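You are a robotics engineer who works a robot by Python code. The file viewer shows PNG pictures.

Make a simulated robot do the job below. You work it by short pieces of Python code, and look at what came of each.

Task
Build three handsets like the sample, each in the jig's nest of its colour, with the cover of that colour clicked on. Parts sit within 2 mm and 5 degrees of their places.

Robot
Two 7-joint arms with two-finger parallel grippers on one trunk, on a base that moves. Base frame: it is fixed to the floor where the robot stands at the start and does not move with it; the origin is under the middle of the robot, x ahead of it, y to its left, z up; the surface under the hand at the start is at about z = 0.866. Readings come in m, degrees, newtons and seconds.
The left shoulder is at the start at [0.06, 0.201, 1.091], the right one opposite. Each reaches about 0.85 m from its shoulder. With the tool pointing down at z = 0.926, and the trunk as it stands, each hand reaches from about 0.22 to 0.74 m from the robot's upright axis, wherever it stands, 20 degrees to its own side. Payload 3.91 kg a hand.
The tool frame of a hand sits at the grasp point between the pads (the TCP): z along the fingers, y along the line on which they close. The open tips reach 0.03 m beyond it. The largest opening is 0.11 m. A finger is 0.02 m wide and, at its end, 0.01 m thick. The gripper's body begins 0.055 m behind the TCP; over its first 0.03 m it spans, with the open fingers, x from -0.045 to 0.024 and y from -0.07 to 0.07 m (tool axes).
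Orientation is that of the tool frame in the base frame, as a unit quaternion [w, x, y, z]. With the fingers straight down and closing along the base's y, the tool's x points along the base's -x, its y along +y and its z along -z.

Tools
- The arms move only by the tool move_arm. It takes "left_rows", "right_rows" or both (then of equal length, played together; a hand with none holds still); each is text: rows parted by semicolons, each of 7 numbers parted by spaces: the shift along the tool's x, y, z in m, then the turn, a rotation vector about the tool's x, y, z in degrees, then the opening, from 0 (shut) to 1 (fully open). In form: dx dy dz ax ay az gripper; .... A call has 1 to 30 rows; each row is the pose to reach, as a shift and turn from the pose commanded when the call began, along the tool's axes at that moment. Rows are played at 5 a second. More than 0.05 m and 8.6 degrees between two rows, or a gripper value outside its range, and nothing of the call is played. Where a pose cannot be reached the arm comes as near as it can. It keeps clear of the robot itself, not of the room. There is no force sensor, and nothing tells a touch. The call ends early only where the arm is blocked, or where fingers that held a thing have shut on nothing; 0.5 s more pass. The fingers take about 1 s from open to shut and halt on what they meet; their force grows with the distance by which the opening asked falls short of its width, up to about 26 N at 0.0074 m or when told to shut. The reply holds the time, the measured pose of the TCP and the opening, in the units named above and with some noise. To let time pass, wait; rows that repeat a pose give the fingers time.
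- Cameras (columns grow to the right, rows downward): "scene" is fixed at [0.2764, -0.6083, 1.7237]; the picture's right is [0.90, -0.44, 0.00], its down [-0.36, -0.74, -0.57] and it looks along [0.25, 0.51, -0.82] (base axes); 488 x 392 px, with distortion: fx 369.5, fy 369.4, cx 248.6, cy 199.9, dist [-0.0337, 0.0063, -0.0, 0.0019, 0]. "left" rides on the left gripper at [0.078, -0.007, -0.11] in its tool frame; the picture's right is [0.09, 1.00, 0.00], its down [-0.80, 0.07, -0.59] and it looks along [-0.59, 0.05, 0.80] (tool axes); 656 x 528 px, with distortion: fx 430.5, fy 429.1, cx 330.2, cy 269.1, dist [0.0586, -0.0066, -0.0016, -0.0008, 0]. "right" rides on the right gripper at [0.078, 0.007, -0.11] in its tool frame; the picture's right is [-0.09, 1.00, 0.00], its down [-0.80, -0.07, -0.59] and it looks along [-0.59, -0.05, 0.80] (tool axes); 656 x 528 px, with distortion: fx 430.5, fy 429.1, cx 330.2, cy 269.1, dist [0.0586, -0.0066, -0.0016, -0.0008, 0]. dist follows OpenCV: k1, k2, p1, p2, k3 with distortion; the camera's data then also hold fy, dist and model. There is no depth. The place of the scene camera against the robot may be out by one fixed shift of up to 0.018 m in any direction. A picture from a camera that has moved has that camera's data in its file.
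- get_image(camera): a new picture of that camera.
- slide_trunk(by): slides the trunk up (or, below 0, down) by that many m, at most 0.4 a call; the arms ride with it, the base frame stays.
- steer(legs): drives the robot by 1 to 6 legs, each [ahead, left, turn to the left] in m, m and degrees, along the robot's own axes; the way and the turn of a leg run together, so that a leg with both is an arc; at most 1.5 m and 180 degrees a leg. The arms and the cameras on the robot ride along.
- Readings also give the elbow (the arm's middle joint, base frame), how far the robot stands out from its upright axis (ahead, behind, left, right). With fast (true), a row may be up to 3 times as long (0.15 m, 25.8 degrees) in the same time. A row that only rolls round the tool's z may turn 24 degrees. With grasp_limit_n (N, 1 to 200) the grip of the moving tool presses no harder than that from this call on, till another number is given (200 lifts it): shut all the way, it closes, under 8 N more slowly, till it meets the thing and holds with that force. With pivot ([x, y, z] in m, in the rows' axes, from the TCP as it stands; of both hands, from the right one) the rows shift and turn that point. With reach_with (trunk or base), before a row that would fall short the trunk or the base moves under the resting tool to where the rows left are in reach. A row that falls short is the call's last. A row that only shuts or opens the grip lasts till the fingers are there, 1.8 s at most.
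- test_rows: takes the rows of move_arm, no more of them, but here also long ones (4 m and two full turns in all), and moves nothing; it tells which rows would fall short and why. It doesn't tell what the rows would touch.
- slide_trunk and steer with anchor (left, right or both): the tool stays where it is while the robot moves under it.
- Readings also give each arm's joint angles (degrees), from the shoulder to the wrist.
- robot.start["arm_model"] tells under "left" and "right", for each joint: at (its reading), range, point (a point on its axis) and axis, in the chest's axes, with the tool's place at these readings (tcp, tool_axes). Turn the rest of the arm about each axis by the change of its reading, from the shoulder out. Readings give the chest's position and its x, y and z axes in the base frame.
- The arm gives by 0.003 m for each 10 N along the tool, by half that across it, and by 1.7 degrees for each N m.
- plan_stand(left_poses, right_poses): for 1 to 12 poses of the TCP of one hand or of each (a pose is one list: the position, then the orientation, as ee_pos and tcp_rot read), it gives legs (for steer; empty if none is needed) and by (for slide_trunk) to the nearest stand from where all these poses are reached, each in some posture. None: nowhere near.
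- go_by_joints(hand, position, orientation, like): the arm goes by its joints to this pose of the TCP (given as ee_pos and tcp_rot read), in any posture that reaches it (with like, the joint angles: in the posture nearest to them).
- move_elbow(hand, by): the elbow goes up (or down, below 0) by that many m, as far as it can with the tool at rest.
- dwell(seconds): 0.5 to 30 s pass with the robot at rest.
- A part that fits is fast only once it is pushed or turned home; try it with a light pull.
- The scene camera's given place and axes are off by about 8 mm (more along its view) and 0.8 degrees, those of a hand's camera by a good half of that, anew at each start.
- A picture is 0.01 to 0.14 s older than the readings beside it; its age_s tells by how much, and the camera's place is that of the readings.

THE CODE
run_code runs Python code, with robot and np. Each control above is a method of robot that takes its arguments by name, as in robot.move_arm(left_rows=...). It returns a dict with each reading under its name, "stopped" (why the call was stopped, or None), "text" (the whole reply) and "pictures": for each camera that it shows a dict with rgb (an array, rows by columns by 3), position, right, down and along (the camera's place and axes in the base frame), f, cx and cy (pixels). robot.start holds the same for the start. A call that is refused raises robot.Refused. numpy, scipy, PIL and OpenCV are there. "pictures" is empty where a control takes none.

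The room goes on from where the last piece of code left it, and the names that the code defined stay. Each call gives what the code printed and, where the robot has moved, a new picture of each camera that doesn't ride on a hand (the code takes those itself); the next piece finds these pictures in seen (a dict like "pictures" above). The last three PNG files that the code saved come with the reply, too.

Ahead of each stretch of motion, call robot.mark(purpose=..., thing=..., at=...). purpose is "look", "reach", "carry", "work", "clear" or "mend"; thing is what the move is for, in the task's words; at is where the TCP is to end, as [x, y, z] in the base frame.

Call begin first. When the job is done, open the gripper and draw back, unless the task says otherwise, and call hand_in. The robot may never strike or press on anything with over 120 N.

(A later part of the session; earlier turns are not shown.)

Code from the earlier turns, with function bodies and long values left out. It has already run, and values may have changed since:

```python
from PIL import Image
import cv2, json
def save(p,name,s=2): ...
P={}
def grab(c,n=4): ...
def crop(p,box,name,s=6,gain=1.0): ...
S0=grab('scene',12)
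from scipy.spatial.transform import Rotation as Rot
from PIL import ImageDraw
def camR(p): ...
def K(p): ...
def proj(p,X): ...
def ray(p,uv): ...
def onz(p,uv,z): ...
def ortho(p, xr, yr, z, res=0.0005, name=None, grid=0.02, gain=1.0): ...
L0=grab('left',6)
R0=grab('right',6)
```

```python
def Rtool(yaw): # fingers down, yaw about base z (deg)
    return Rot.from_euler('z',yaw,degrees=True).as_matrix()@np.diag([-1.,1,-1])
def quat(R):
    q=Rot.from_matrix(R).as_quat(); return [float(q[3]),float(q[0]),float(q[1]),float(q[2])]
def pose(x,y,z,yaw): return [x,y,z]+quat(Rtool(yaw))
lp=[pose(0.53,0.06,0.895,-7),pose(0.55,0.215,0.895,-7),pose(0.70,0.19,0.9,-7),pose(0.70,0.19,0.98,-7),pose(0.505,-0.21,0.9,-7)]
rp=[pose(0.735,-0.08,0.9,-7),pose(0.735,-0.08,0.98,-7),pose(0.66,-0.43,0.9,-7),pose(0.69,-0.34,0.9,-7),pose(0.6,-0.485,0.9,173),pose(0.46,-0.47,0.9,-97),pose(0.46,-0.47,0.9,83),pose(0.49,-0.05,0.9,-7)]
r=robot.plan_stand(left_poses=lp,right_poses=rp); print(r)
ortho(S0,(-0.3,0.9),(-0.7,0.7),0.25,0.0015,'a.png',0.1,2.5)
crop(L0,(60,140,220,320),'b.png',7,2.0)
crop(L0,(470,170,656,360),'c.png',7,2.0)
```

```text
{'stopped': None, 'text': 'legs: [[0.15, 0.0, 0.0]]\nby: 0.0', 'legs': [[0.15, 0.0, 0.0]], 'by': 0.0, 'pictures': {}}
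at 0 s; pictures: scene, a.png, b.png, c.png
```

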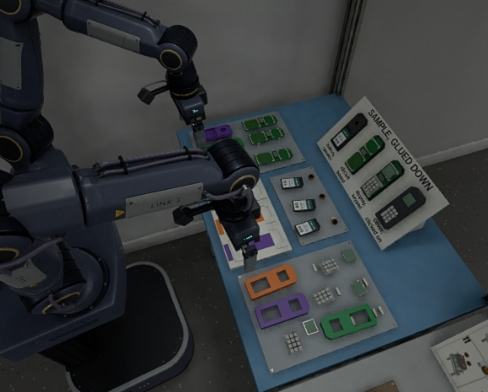

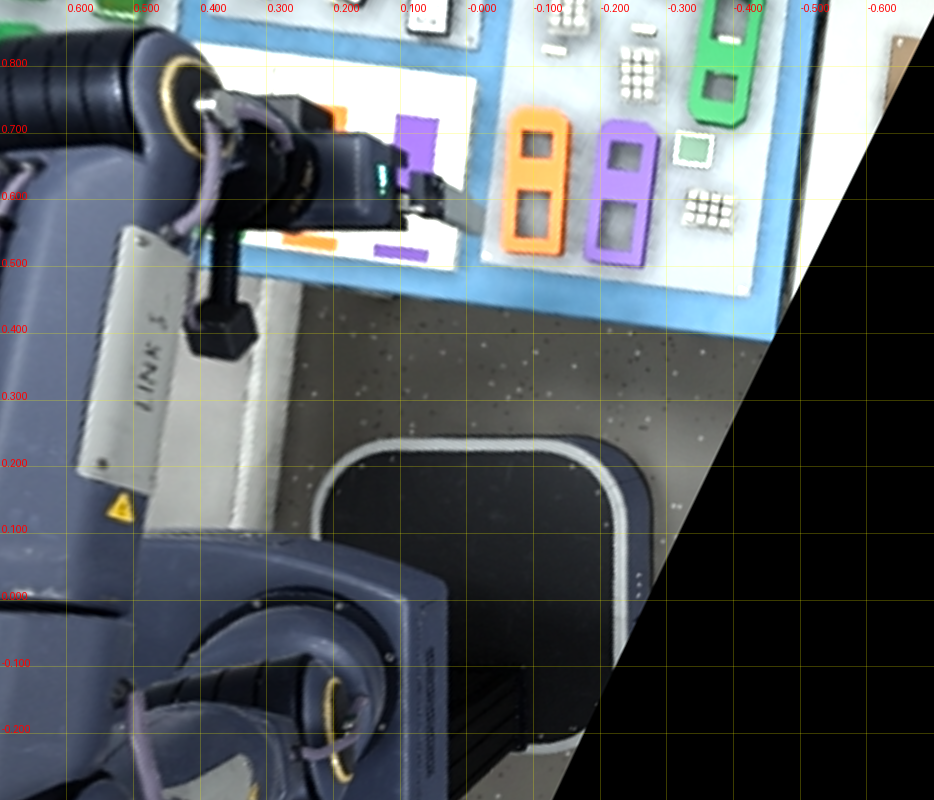

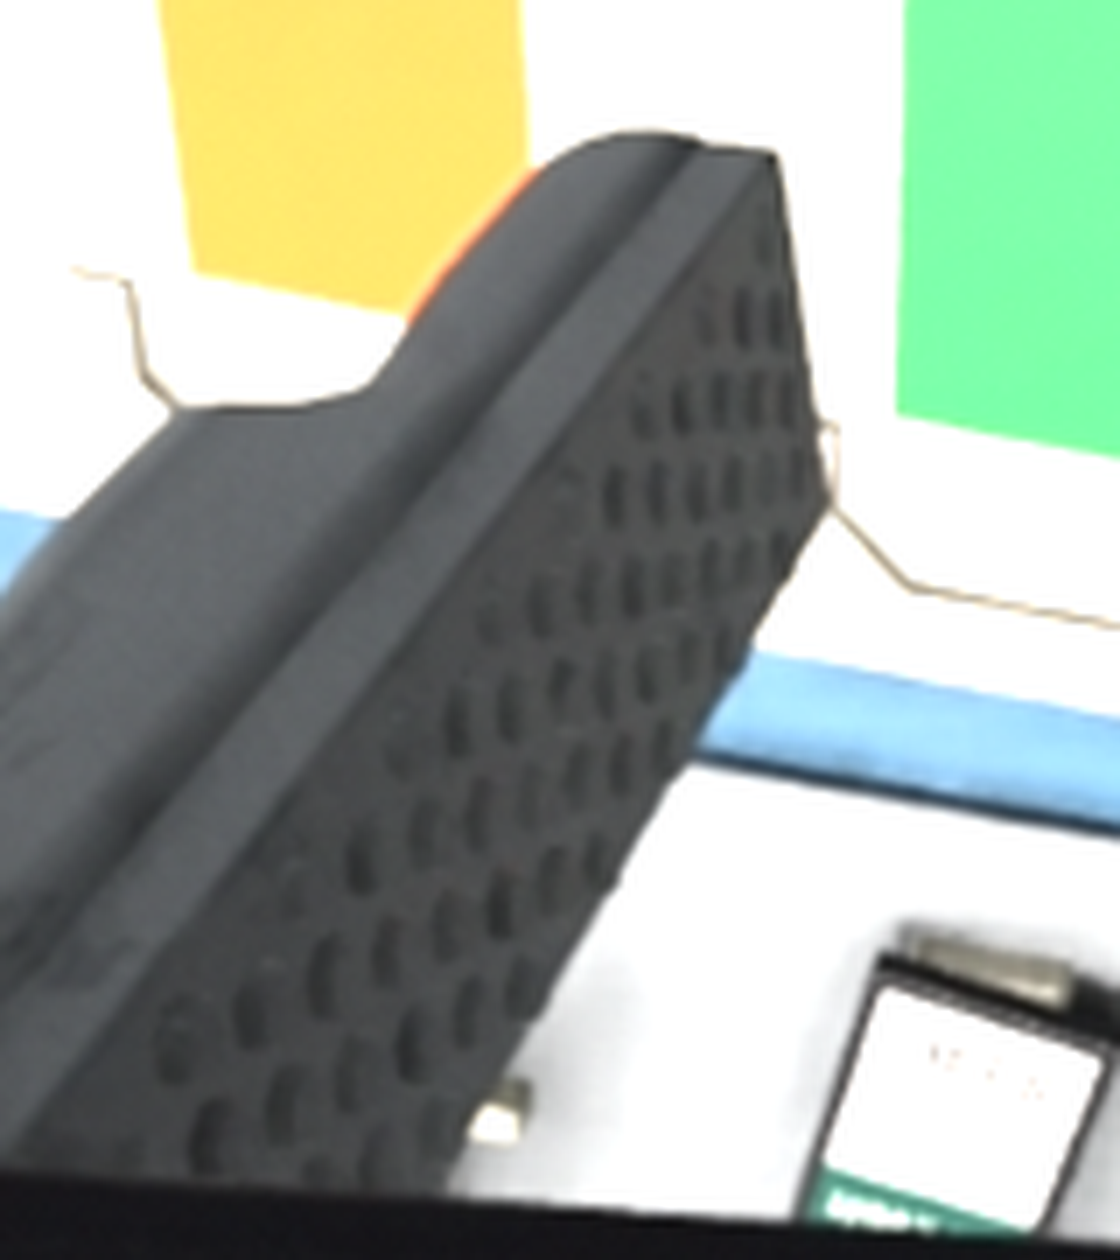

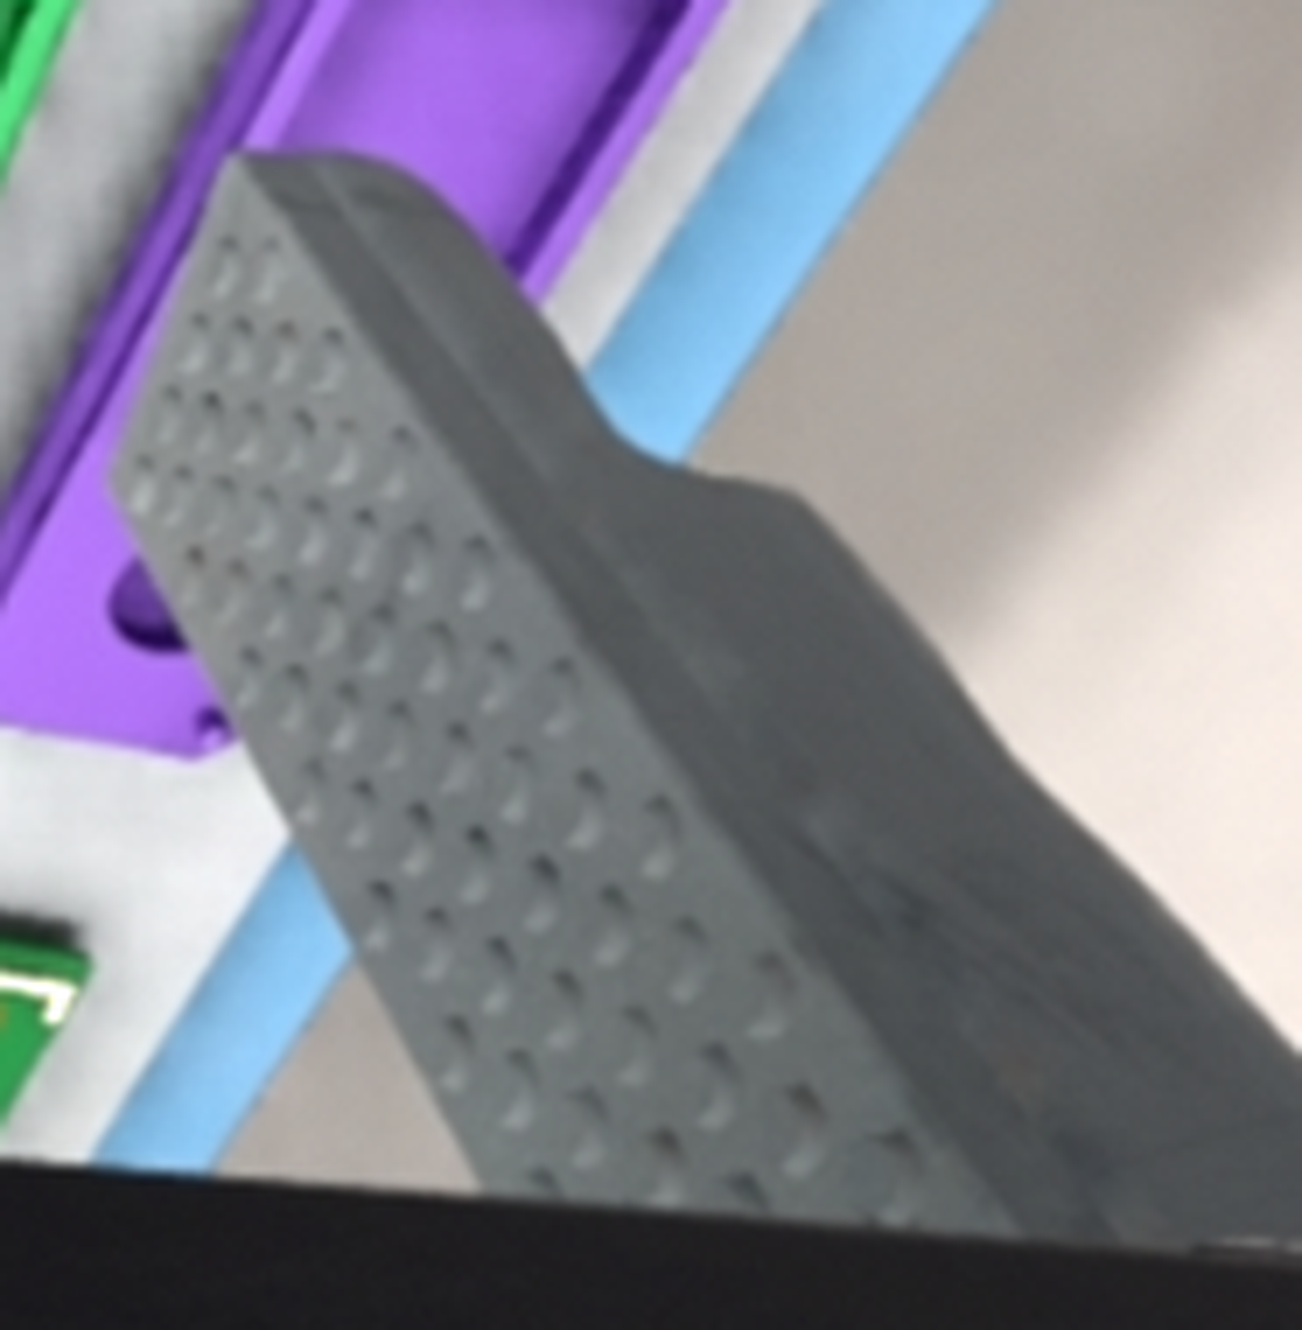

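```python
from scipy.optimize import least_squares
AM=robot.start['arm_model']
def fk(h,q):
    m=AM[h]; R=np.eye(3); t=np.zeros(3)
    for i in range(7):
        a=np.array(m['axis'][i]); a/=np.linalg.norm(a); p=np.array(m['point'][i])
        Ri=Rot.from_rotvec(a*np.radians(q[i]-m['at'][i])).as_matrix()
        t=t+R@(p-Ri@p); R=R@Ri
    return R@np.array(m['tcp'])+t, R@np.array(m['tool_axes']).T
def ik(h,p,R,q0=None):
    m=AM[h]; q0=np.array(m['at'] if q0 is None else q0,float); rg=np.array(m['range'])
    def f(q):
        pp,RR=fk(h,q); return np.r_[(pp-p)*1000,np.degrees(Rot.from_matrix(RR@R.T).as_rotvec())*3,(q-q0)*0.002]
    s=least_squares(f,np.clip(q0,rg[:,0]+1,rg[:,1]-1),bounds=(rg[:,0],rg[:,1])); return s.x,np.linalg.norm(s.fun[:6])
T={'left':[(0.53,0.06,0.895,-7),(0.55,0.215,0.895,-7),(0.70,0.19,0.9,-7),(0.70,0.19,0.97,-7),(0.68,0.04,0.9,-10),(0.505,-0.21,0.9,-7),(0.735,-0.08,0.9,-7),(0.67,-0.075,0.9,-20)],
'right':[(0.735,-0.08,0.9,-7),(0.735,-0.08,0.97,-7),(0.66,-0.43,0.9,-7),(0.69,-0.34,0.9,-7),(0.6,-0.485,0.9,-7),(0.46,-0.47,0.9,-7),(0.485,-0.32,0.9,-7),(0.49,-0.05,0.9,-7),(0.47,-0.205,0.9,-7)]}
for st in [(0.11,0,0),(0.11,-0.08,0),(0.10,-0.10,-7)]:
    print(st); Rb=Rot.from_euler('z',st[2],degrees=True).as_matrix(); c=np.array([st[0],st[1],1.091])
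    for h in T:
        for x,y,z,yaw in T[h]:
            q,e=ik(h,Rb.T@(np.array([x,y,z])-c),Rb.T@Rtool(yaw)); print(h,(x,y,z),q.round(0),round(e,1))
crop(R0,(120,180,210,270),'a.png',10,1.6)
crop(R0,(470,150,560,240),'b.png',10,1.6)
```

```text
(0.11, 0, 0)
left (0.53, 0.06, 0.895) [-24.  46.  -4. 107. -26.  38.  36.] 0.0
left (0.55, 0.215, 0.895) [ -3.  37.  -6. 108. -28.  38.  14.] 0.0
left (0.7, 0.19, 0.9) [ -2.  56.  -1.  70. -23.  57.   8.] 0.0
left (0.7, 0.19, 0.97) [ -5.  50.  -1.  68. -21.  65.   6.] 0.0
left (0.68, 0.04, 0.9) [-17.  62.  -0.  69. -23.  58.  21.] 0.0
left (0.505, -0.21, 0.9) [-48.  71.   1.  70. -17.  56.  54.] 0.0
left (0.735, -0.08, 0.9) [-25.  85.   0.  26. -19.  78.  24.] 0.0
left (0.67, -0.075, 0.9) [-27.  71.   2.  56. -22.  64.  20.] 0.0
right (0.735, -0.08, 0.9) [-15.  67.  -9.  54. -13.  64.  25.] 0.0
right (0.735, -0.08, 0.97) [-17.  62.  -8.  52. -13.  72.  25.] 0.0
right (0.66, -0.43, 0.9) [ 18.  49.  -9.  67. -13.  57. -10.] 0.0
right (0.69, -0.34, 0.9) [  8.  52. -10.  68. -14.  57.   0.] 0.0
right (0.6, -0.485, 0.9) [ 25.  43. -10.  75. -13.  53. -18.] 0.0
right (0.46, -0.47, 0.9) [ 29.  26. -15. 105. -14.  37. -24.] 0.0
right (0.485, -0.32, 0.9) [  4.  27. -17. 117. -21.  32.   5.] 0.0
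right (0.49, -0.05, 0.9) [-37.  44. -16. 114. -13.  32.  44.] 0.0
right (0.47, -0.205, 0.9) [-17.  31. -20. 125. -22.  28.  27.] 0.0
(0.11, -0.08, 0)
left (0.53, 0.06, 0.895) [-14.  40.  -6. 111. -28.  36.  27.] 0.0
left (0.55, 0.215, 0.895) [  8.  35.  -6. 106. -27.  39.   1.] 0.0
left (0.7, 0.19, 0.9) [  6.  53.  -1.  69. -22.  58.  -1.] 0.0
left (0.7, 0.19, 0.97) [  3.  47.  -2.  67. -21.  66.  -3.] 0.0
left (0.68, 0.04, 0.9) [ -9.  56.  -1.  74. -24.  55.  14.] 0.0
left (0.505, -0.21, 0.9) [-43.  61.  -0.  87. -20.  48.  51.] 0.0
left (0.735, -0.08, 0.9) [-19.  74.  -0.  44. -20.  69.  20.] 0.0
left (0.67, -0.075, 0.9) [-20.  64.   2.  68. -24.  58.  15.] 0.0
right (0.735, -0.08, 0.9) [-22.  74.  -8.  45. -12.  69.  31.] 0.0
right (0.735, -0.08, 0.97) [-23.  69.  -7.  42. -12.  77.  31.] 0.0
right (0.66, -0.43, 0.9) [  9.  47. -10.  76. -15.  53.  -1.] 0.0
right (0.69, -0.34, 0.9) [ -0.  52. -10.  72. -15.  55.   9.] 0.0
right (0.6, -0.485, 0.9) [ 16.  40. -12.  85. -15.  48.  -8.] 0.0
right (0.46, -0.47, 0.9) [ 16.  24. -17. 115. -19.  32.  -9.] 0.0
right (0.485, -0.32, 0.9) [ -9.  30. -18. 121. -22.  30.  20.] 0.0
right (0.49, -0.05, 0.9) [-45.  51. -13. 105. -10.  37.  51.] 0.0
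right (0.47, -0.205, 0.9) [-30.  37. -19. 123. -18.  28.  37.] 0.0
(0.1, -0.1, -7)
left (0.53, 0.06, 0.895) [ -6.  35.  -9. 115. -28.  34.  23.] 0.0
left (0.55, 0.215, 0.895) [ 17.  30.  -8. 107. -24.  37.  -6.] 0.0
left (0.7, 0.19, 0.9) [ 14.  49.  -3.  72. -21.  56.  -5.] 0.0
left (0.7, 0.19, 0.97) [ 11.  42.  -4.  70. -19.  64.  -6.] 0.0
left (0.68, 0.04, 0.9) [ -1.  51.  -3.  79. -23.  52.  11.] 0.0
left (0.505, -0.21, 0.9) [-37.  56.  -3.  94. -20.  44.  51.] 0.0
left (0.735, -0.08, 0.9) [-11.  67.  -2.  54. -20.  65.  20.] 0.0
left (0.67, -0.075, 0.9) [-12.  57.  -0.  75. -24.  55.  14.] 0.0
right (0.735, -0.08, 0.9) [-27.  90.  -5.  17. -12.  83.  30.] 0.0
right (0.735, -0.08, 0.97) [-29.  88.  -5.   9. -12.  93.  29.] 0.0
right (0.66, -0.43, 0.9) [  1.  55.  -8.  67. -16.  57.   3.] 0.0
right (0.69, -0.34, 0.9) [ -8.  61.  -8.  62. -15.  60.  12.] 0.0
right (0.6, -0.485, 0.9) [  7.  46.  -9.  80. -16.  51.  -3.] 0.0
right (0.46, -0.47, 0.9) [  6.  30. -14. 112. -21.  35.  -1.] 0.0
right (0.485, -0.32, 0.9) [-17.  37. -14. 115. -21.  33.  23.] 0.0
right (0.49, -0.05, 0.9) [-48.  57.  -9.  95. -10.  42.  50.] 0.0
right (0.47, -0.205, 0.9) [-34.  43. -14. 115. -16.  32.  38.] 0.0
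at 0 s; pictures: a.png, b.png
```

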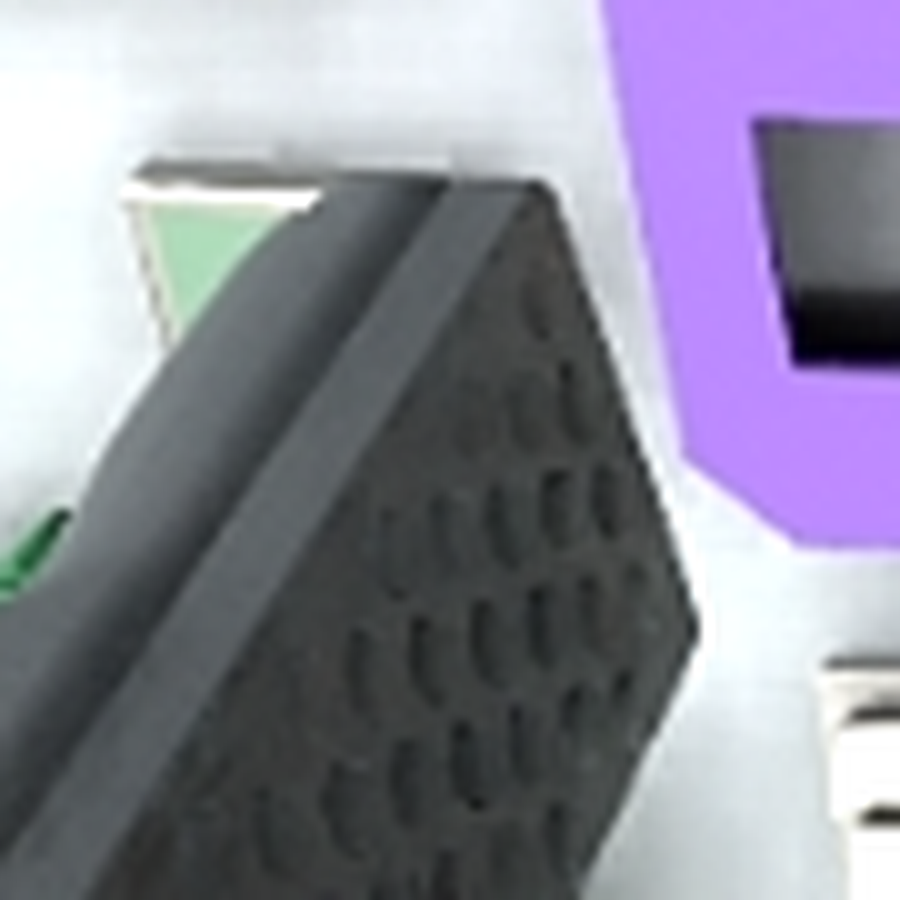

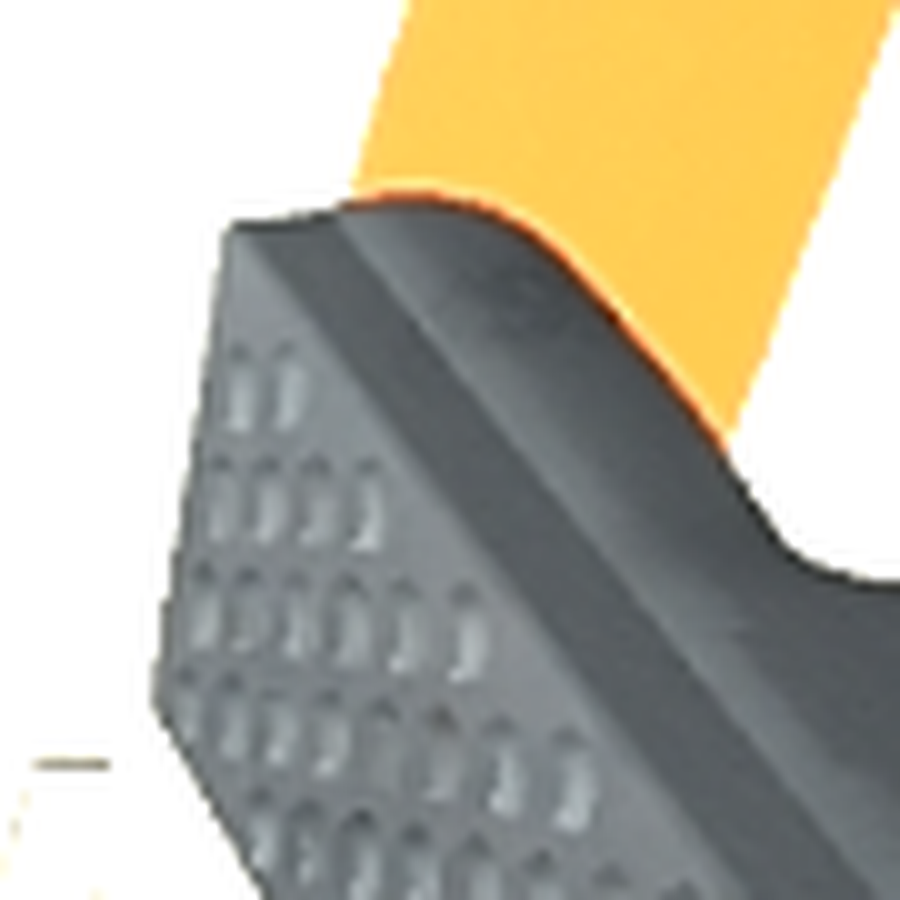

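```python
def nomcam(h):
    s=1 if h=='left' else -1
    a=np.radians(5*s); tilt=np.radians(36.45)
    Rz=Rot.from_euler('z',-a).as_matrix()
    right=Rz@np.array([0,1,0.]); along=Rz@np.array([-np.sin(tilt),0,np.cos(tilt)]); down=np.cross(along,right)
    return Rz@np.array([0.0783,0,-0.11]),np.stack([right,down,along],1)
def mkcam(p,pos,R):
    q=dict(p); q['position']=np.array(pos); q['right'],q['down'],q['along']=R[:,0],R[:,1],R[:,2]; return q
FT={'left':np.array([(170.6,161.2),(178.2,212.1),(502.1,191.2),(484.6,238.6)]),'right':np.array([(174.3,197.7),(189.5,243.0),(492.4,171.7),(484.7,219.8)])}
FX=np.array([[0.01,-0.055,0.03],[-0.01,-0.055,0.03],[0.01,0.055,0.03],[-0.01,0.055,0.03]])
for h,p in (('left',L0),('right',R0)):
    t,R=nomcam(h); print(t,R.T.round(3)); c=mkcam(p,t,R)
    print(proj(c,FX).round(1)); print((onz(c,FT[h],0.03)*1000).round(2))
robot.mark(purpose='reach',thing='the parts on the bench',at=[0.554,-0.003,1.104])
r=robot.steer(legs=[[0.11,-0.04,0]]); print(r['text'])
L1=grab('left',6); R1=grab('right',6)
for q in (L1,R1): print(q['position'],camR(q).T)
save(L1,'a.png'); save(R1,'b.png')
```

```text
[ 0.07800204 -0.00682429 -0.11      ] [[ 0.087  0.996  0.   ]
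 [-0.801  0.07  -0.594]
 [-0.592  0.052  0.804]]
[[174.  176.5]
 [181.2 226.2]
 [485.  201.5]
 [469.2 247.6]]
[[ 15.48 -55.39  30.  ]
 [ -4.02 -55.36  30.  ]
 [ 14.42  59.71  30.  ]
 [ -5.46  59.63  30.  ]]
[ 0.07800204  0.00682429 -0.11      ] [[-0.087  0.996  0.   ]
 [-0.801 -0.07  -0.594]
 [-0.592 -0.052  0.804]]
[[175.1 201.4]
 [191.  247.6]
 [486.1 176.6]
 [478.9 226.3]]
[[ 11.45 -54.83  30.  ]
 [ -7.87 -54.96  30.  ]
 [ 11.6   56.9   30.  ]
 [ -7.37  56.76  30.  ]]
t: 1.6
left_ee_pos: [0.5526, -0.0026, 1.104]
left_tcp_rot: [-0.002, 0.0, 1.0, 0.001]
left_grip_width: 0.1098
left_joint angles: [-31.1, 30.1, -0.4, 87.4, -17.7, 74.0, 37.4]
left_elbow: [0.3136, 0.1808, 1.396]
right_ee_pos: [0.5192, -0.3311, 1.1042]
right_tcp_rot: [-0.002, 0.0, 1.0, 0.001]
right_grip_width: 0.11
right_joint angles: [-8.9, 9.4, -11.6, 98.8, -19.1, 72.1, 3.4]
right_elbow: [0.2233, -0.346, 1.4084]
trunk travel left (down, up): [-0.535, 0.055]
robot x, y, heading: [0.1099, -0.0408, 0.2]
stands out: [0.498, 0.287, 0.296, 0.37]
chest position: [0.1106, -0.0414, 1.0907]
chest axes: [[1.0, 0.0, -0.0022], [0.0, 1.0, 0.0007], [0.0022, -0.0007, 1.0]]
[ 0.4766 -0.0113  1.2141] [[-0.08672479  0.99623086  0.00169569]
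 [ 0.80259412  0.06885959  0.59253779]
 [ 0.59018767  0.05274867 -0.80554087]]
[ 0.4438 -0.3232  1.2144] [[ 8.71140173e-02  9.96198223e-01  4.98375632e-04]
 [ 8.02699245e-01 -7.04894811e-02  5.92203644e-01]
 [ 5.89987348e-01 -5.11891927e-02 -8.05788183e-01]]
at 2 s; pictures: scene, a.png, b.png
```

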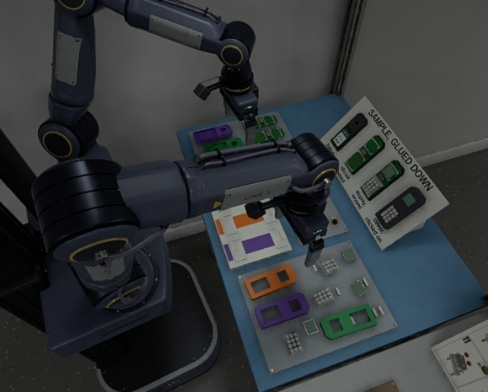

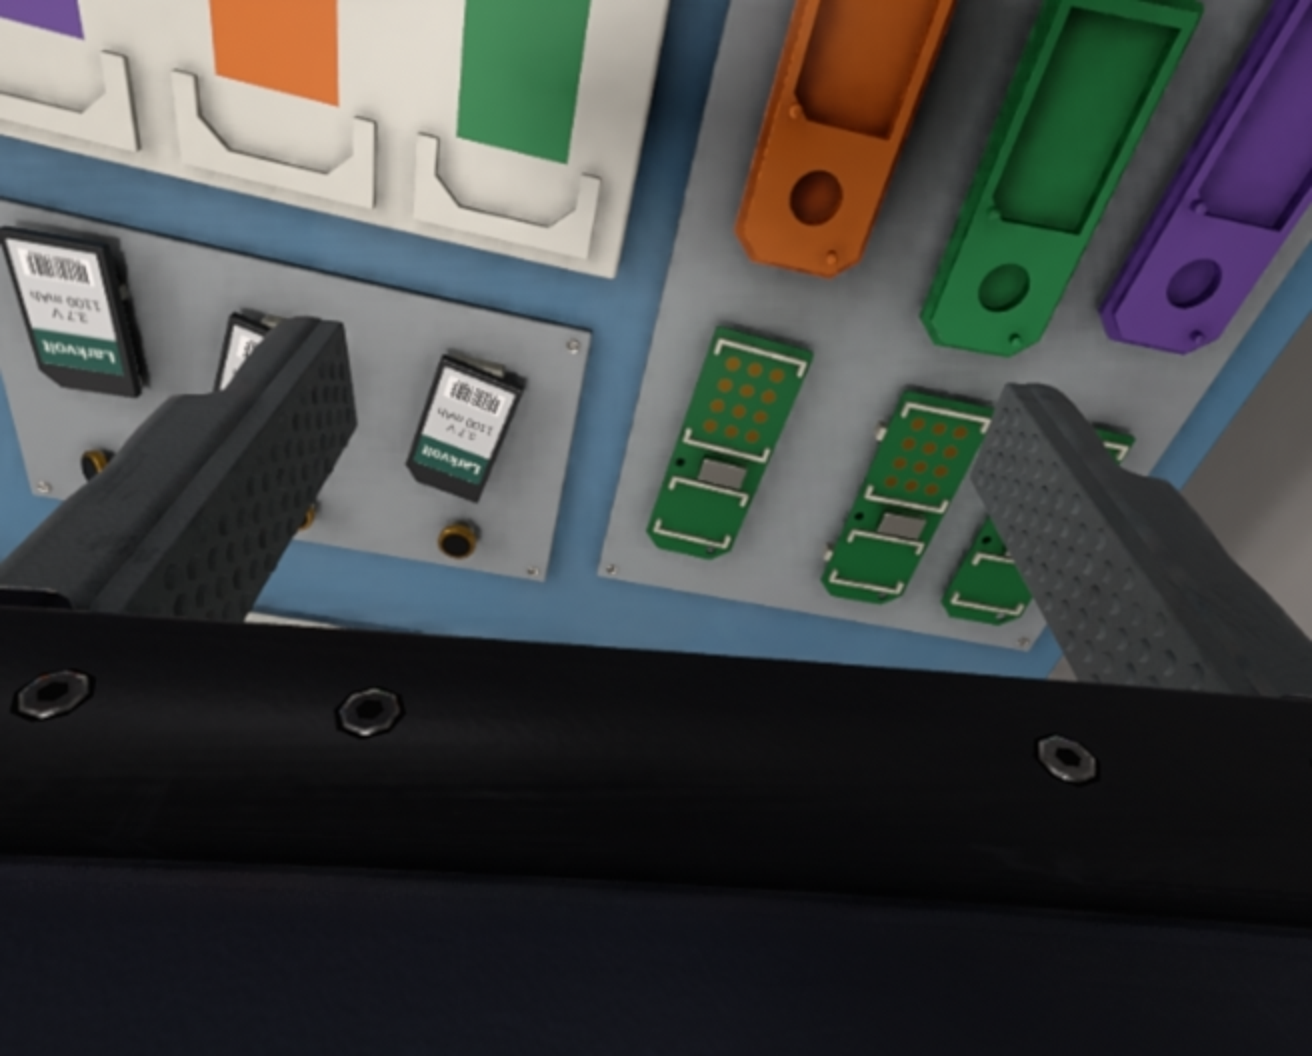

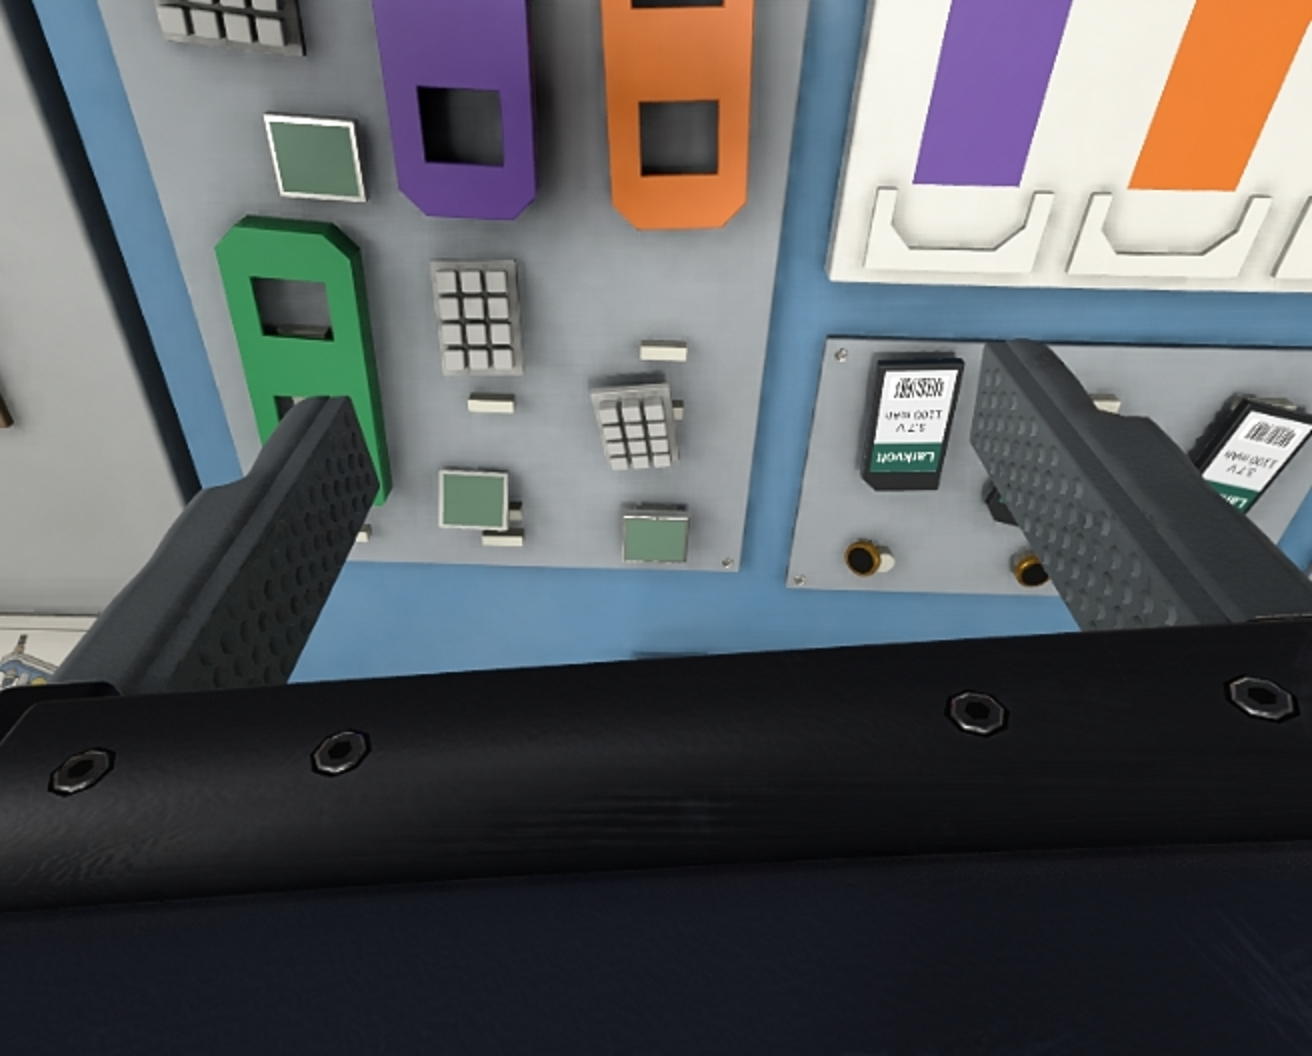

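```python
from scipy.ndimage import map_coordinates, gaussian_filter
for q,h in((L0,'left'),(L1,'left'),(R0,'right'),(R1,'right')): q['h']=h
CAL={'left':np.zeros(6),'right':np.zeros(6)}  # mm, deg in tool frame
def toolpose(p):
    t,R=nomcam(p['h']); Rt=camR(p)@R.T; return p['position']-Rt@t,Rt
def mount(h,c=None):
    c=CAL[h] if c is None else c
    t,R=nomcam(h); return t+c[:3]/1000,Rot.from_rotvec(np.radians(c[3:6])).as_matrix()@R
def cal(p,c=None):
    tp,Rt=toolpose(p); t,R=mount(p['h'],c); return mkcam(p,tp+Rt@t,Rt@R)
def toolcam(p,c=None):
    t,R=mount(p['h'],c); return mkcam(p,t,R)
for h,p in (('left',L0),('right',R0)):
    f=lambda c: np.r_[(proj(toolcam(p,c),FX)-FT[h]).ravel()/0.5,c[:3]/4,c[3:]/0.35]
    s=least_squares(f,np.zeros(6)); CAL[h]=s.x; print(h,s.x.round(2),s.fun[:8].round(1))
for q in (L0,L1,R0,R1): 
    t,R=toolpose(q); print(t.round(4),np.degrees(Rot.from_matrix(R@Rtool(0).T).as_rotvec()).round(2))
ortho(cal(L1),(0.48,0.80),(-0.30,0.28),0.866,0.0004,'a.png',0.02)
ortho(cal(R1),(0.44,0.80),(-0.56,0.0),0.866,0.0004,'b.png',0.02)
ortho(cal(L0),(0.40,0.72),(-0.30,0.28),0.866,0.0004,'c.png',0.02)
```

```text
left [-6.77 -1.01  6.52  0.43 -0.59 -0.35] [ 0.3 -2.6  0.7  3.4  0.6 -2.4 -1.8  2.1]
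right [-1.76 -1.5   2.57 -0.18 -0.49  0.04] [-0.8 -2.1  1.8  2.  -0.3 -2.7 -0.6  3.2]
[0.4441 0.0367 1.1046] [ 0.07 -0.03  0.01]
[ 0.5544 -0.0043  1.1039] [ 0.09  0.12 -0.02]
[ 0.4131 -0.2894  1.1055] [-0.    0.03  0.03]
[ 0.5215 -0.3299  1.1042] [0.04 0.13 0.  ]
at 2 s; pictures: a.png, b.png, c.png
```

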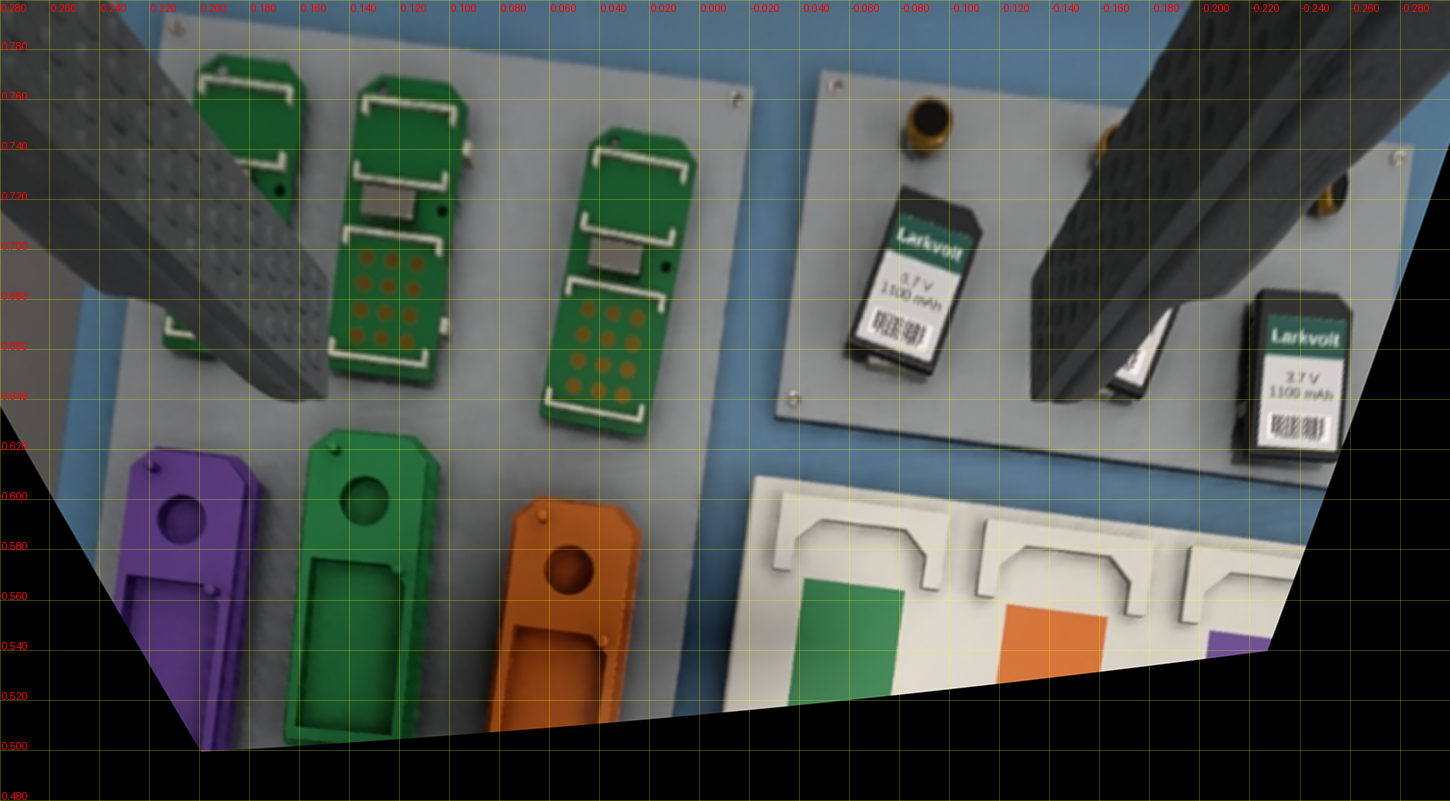

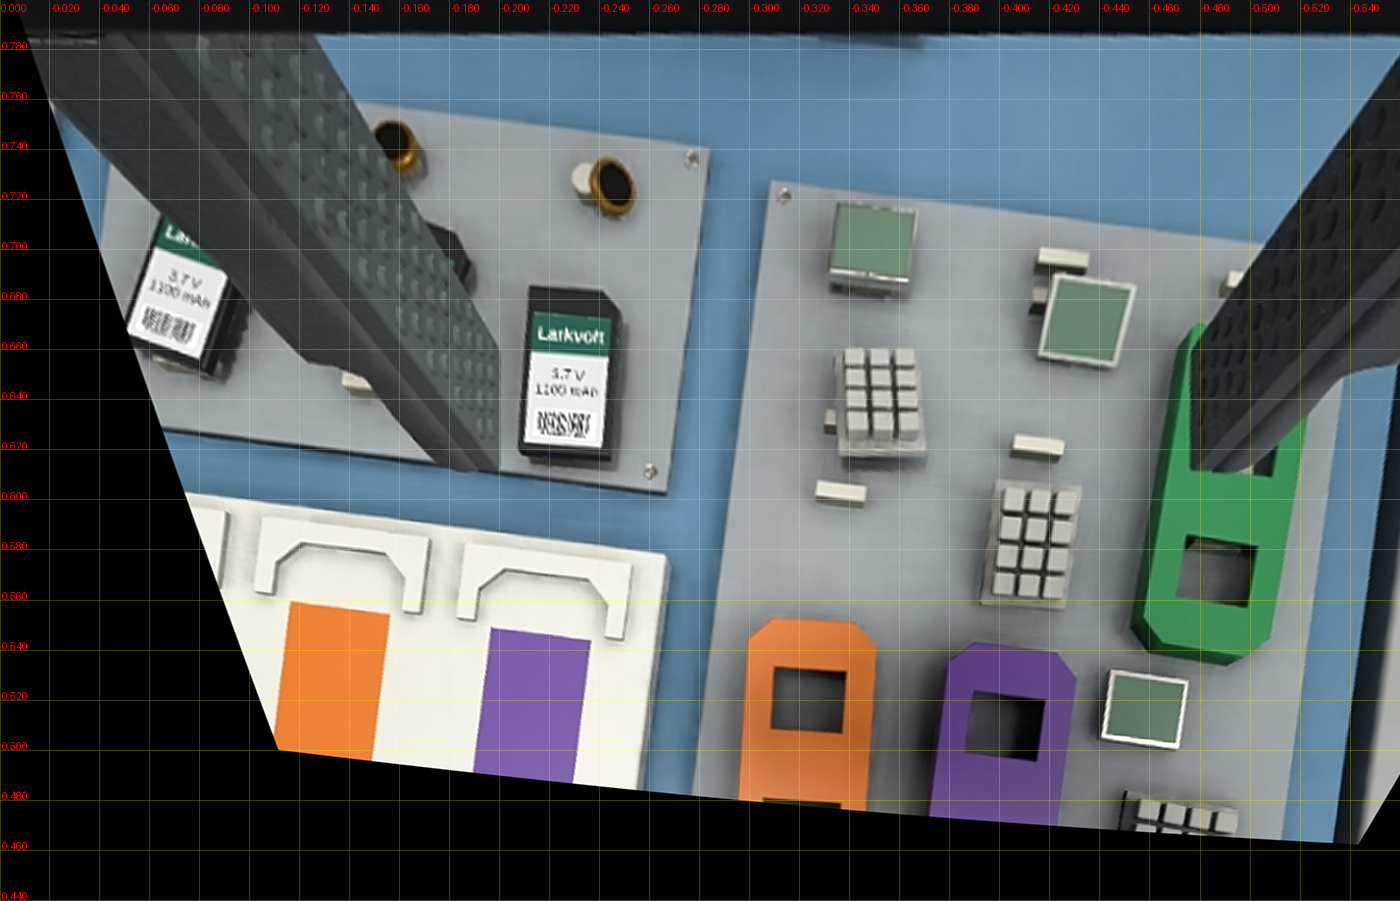

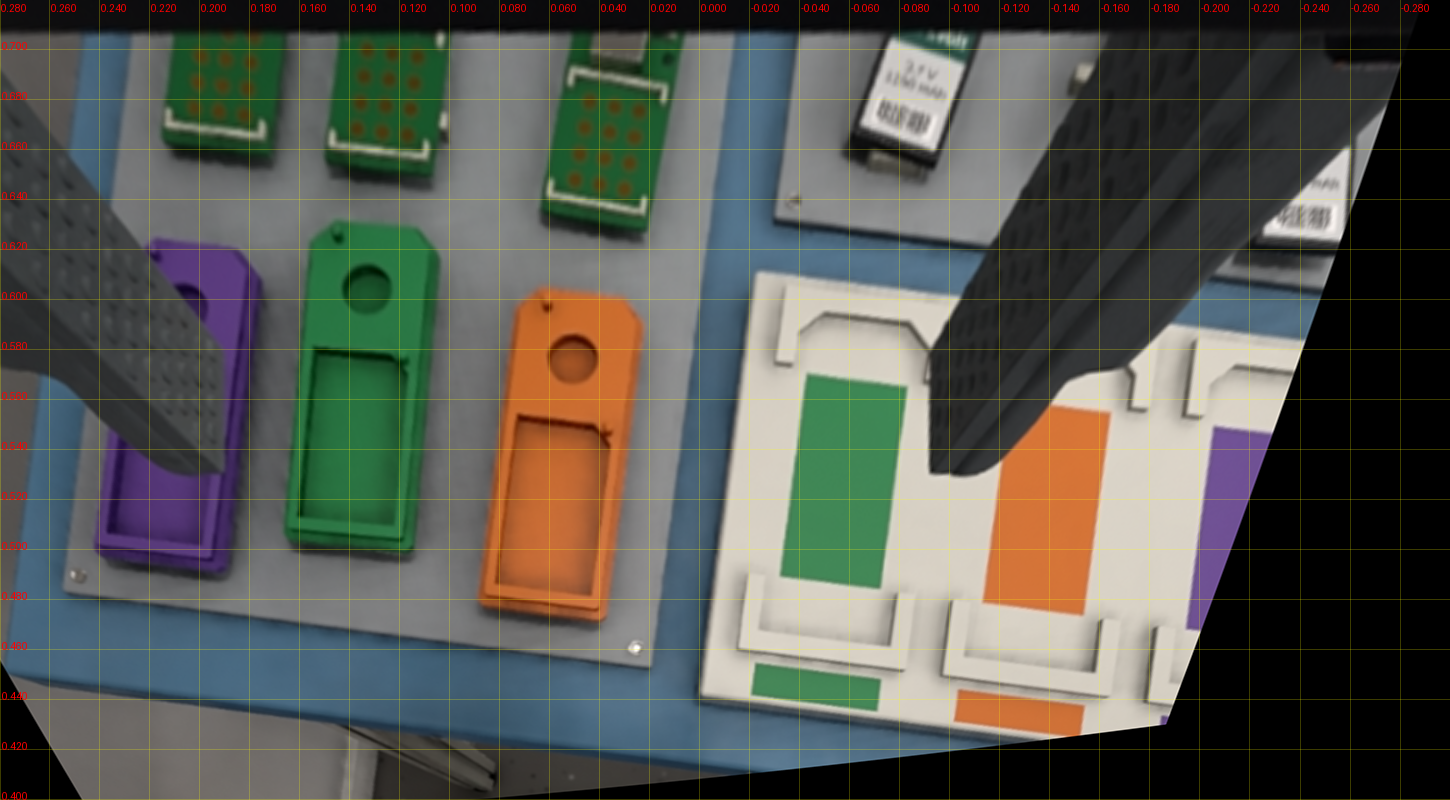

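```python
for q in (L0,L1,R0,R1): q['w']=0.11
def selfmask(p):
    if 'mask' in p: return p['mask']
    c=toolcam(p); H,W=p['rgb'].shape[:2]; m=np.zeros((H,W),np.uint8); w=p['w']
    for s in(-1,1):
        for zs,th in(((0.031,0.0),0.0115),((0.012,-0.06),0.021)):
            X=np.array([[x,s*y,z] for x in(-0.0108,0.0108) for y in(w/2-0.0007,w/2+th) for z in zs])
            cv2.fillConvexPoly(m,cv2.convexHull(proj(c,X).round().astype(np.int32)),1)
    a,b=((296,345) if p['h']=='left' else (345,305))
    cv2.fillConvexPoly(m,np.array([[0,a],[W,b],[W,H],[0,H]],np.int32),1)
    m=cv2.dilate(m,np.ones((5,5),np.uint8)); m[:3]=1; m[:,:3]=1; m[:,-3:]=1
    p['mask']=m; return m
def seg(A,B,step=0.002,trim=0.001):
    A=np.array(A,float);B=np.array(B,float);L=np.linalg.norm(B-A); t=(B-A)/L
    n=max(2,int((L-2*trim)/step)+1); s=np.linspace(trim,L-trim,n)
    return np.c_[A+s[:,None]*t,np.tile(t,(n,1))]
def segn(A,B,n,tr=0.08):
    A=np.array(A,float);B=np.array(B,float); t=(B-A)/np.linalg.norm(B-A); s=np.linspace(tr,1-tr,n)
    return np.c_[A+s[:,None]*(B-A),np.tile(t,(n,1))]
def xf(E,t,R): return np.c_[E[:,:3]@R.T+t,E[:,3:6]@R.T]
def Rz(d): return Rot.from_euler('z',d,degrees=True).as_matrix()
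def projE(c,E):
    uv=proj(c,E[:,:3]); d=proj(c,E[:,:3]+E[:,3:6]*1e-4)-uv; d/=np.linalg.norm(d,axis=1,keepdims=True)+1e-12
    return uv,np.c_[-d[:,1],d[:,0]]
def findedge(p,uv,n,w,thr=4,img=None,usemask=True):
    a=p['rgbf'] if img is None else img; H,W=a.shape[:2]
    if a.ndim==2: a=a[...,None]
    s=np.arange(-w-1.0,w+1.01,0.25)
    Q=uv[:,None,:]+s[None,:,None]*n[:,None,:]
    Qc=np.clip(Q,-5,2000).astype(np.float32)
    pr=cv2.remap(a.astype(np.float32),Qc[...,0],Qc[...,1],cv2.INTER_CUBIC,borderMode=cv2.BORDER_REPLICATE)
    if pr.ndim==2: pr=pr[...,None]
    g=np.linalg.norm(pr[:,4:]-pr[:,:-4],axis=2); sg=s[2:-2]
    g=gaussian_filter(g,(0,1))
    pk=(g[:,1:-1]>=g[:,:-2])&(g[:,1:-1]>g[:,2:])
    sc=np.where(pk,g[:,1:-1]*np.exp(-0.5*(sg[1:-1]/(0.8*w))**2),0)
    i=sc.argmax(1)+1; k=np.arange(len(uv))
    den=g[k,i-1]-2*g[k,i]+g[k,i+1]; off=sg[i]+0.25*np.clip(0.5*(g[k,i-1]-g[k,i+1])/np.where(den==0,-1,den),-1,1)
    ok=(sc.max(1)>thr)&(uv[:,0]>3)&(uv[:,0]<W-4)&(uv[:,1]>3)&(uv[:,1]<H-4)
    e=uv+off[:,None]*n
    if usemask and 'h' in p:
        m=selfmask(p)
        for z in (uv,e):
            ok&=m[np.clip(z[:,1].round().astype(int),0,H-1),np.clip(z[:,0].round().astype(int),0,W-1)]==0
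    return e,ok
def efit(fn,x0,ws=(6,3,1.5,1.5),prior=None,thr=4,verbose=True,fs=0.4):
    # fn(x)-> list of (picture, camera, E)
    x=np.array(x0,float)
    for w in ws:
        obs=[]
        for p,c,E in fn(x):
            uv,n=projE(c,E); e,ok=findedge(p,uv,n,w,thr); obs.append((e[ok],n[ok],ok))
        def res(x):
            r=np.concatenate([((proj(c,E[o[2],:3])-o[0])*o[1]).sum(1) for (p,c,E),o in zip(fn(x),obs)])
            f=max(fs,w/5); r=np.sign(r)*f*np.sqrt(np.log1p((r/f)**2))
            return np.r_[r,prior(x)] if prior else r
        s=least_squares(res,x,x_scale=1.0,diff_step=None,max_nfev=40); x=s.x
    rr=[((proj(c,E[o[2],:3])-o[0])*o[1]).sum(1) for (p,c,E),o in zip(fn(x),obs)]
    sd=np.sqrt(np.diag(np.linalg.pinv(s.jac.T@s.jac)))
    if verbose: print('n',[len(r) for r in rr],'medabs',[round(float(np.median(abs(r))),2) if len(r) else None for r in rr])
    return x,sd
def show(p,c,E,name,s=3,box=None,gain=1.0,pad=25):
    uv=proj(c,E[:,:3]); H,W=p['rgb'].shape[:2]
    if box is None:
        v=uv[(uv[:,0]>0)&(uv[:,0]<W)&(uv[:,1]>0)&(uv[:,1]<350)]
        box=(max(0,int(v[:,0].min())-pad),max(0,int(v[:,1].min())-pad),min(W,int(v[:,0].max())+pad),min(H,int(v[:,1].max())+pad))
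        s=max(2,min(10,int(1200/max(box[2]-box[0],box[3]-box[1]))))
    crop(p,box,name,s,gain); im=Image.open(name).convert('RGB'); d=ImageDraw.Draw(im)
    for u,v in uv:
        X=(u+0.5-box[0])*s; Y=(v+0.5-box[1])*s
        if -10<X<5000 and -10<Y<5000: d.ellipse([X-1.2,Y-1.2,X+1.2,Y+1.2],fill=(255,0,0))
    im.save(name)
def rect(x0,x1,y0,y1,z,nx=10,ny=6):
    return np.vstack([segn((x0,y0,z),(x1,y0,z),nx),segn((x1,y0,z),(x1,y1,z),ny),segn((x1,y1,z),(x0,y1,z),nx),segn((x0,y1,z),(x0,y0,z),ny)])
# jig: x,y,z(mm),yaw,pitch,hl,hw,sx0,sx1,shw
def jigE(j):
    E=[]
    for k in(-1,0,1):
        y=k*j[4]/1e3
        E+= [rect(-j[5]/1e3,j[5]/1e3,y-j[6]/1e3,y+j[6]/1e3,0,20,12),rect(j[7]/1e3,j[8]/1e3,y-j[9]/1e3,y+j[9]/1e3,0,4,12)]
    return xf(np.vstack(E),j[:3]/1e3,Rz(j[3]))
def trayE(t,yaw,z):
    E=rect(-t[2]/1e3,t[2]/1e3,-t[3]/1e3,t[3]/1e3,0,40,40)
    return xf(E,np.array([t[0],t[1],z])/1e3,Rz(yaw))
J=np.array([516.5,-136,870,-7.3,80,40,20,-83,-70,25.])
def tri(obs):
    A=np.zeros((3,3));b=np.zeros(3)
    for c,uv in obs:
        d=ray(c,uv)[0]; M=np.eye(3)-np.outer(d,d); A+=M; b+=M@c['position']
    X=np.linalg.solve(A,b); return X,[np.round(proj(c,X)-uv,1) for c,uv in obs]
V=[L0,L1,R0,R1]
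J,sd=efit(lambda x:[(p,cal(p),jigE(x)) for p in V],J,ws=(6,4,2))
print(J.round(2))
show(L0,cal(L0),jigE(J),'a.png'); show(R0,cal(R0),jigE(J),'b.png')
```

```text
n [163, 66, 197, 79] medabs [0.46, 0.13, 0.18, 0.38]
[ 514.92 -134.53  874.21   -7.36   79.82   39.7    19.81  -86.9   -69.41
   24.93]
at 2 s; pictures: a.png, b.png
```

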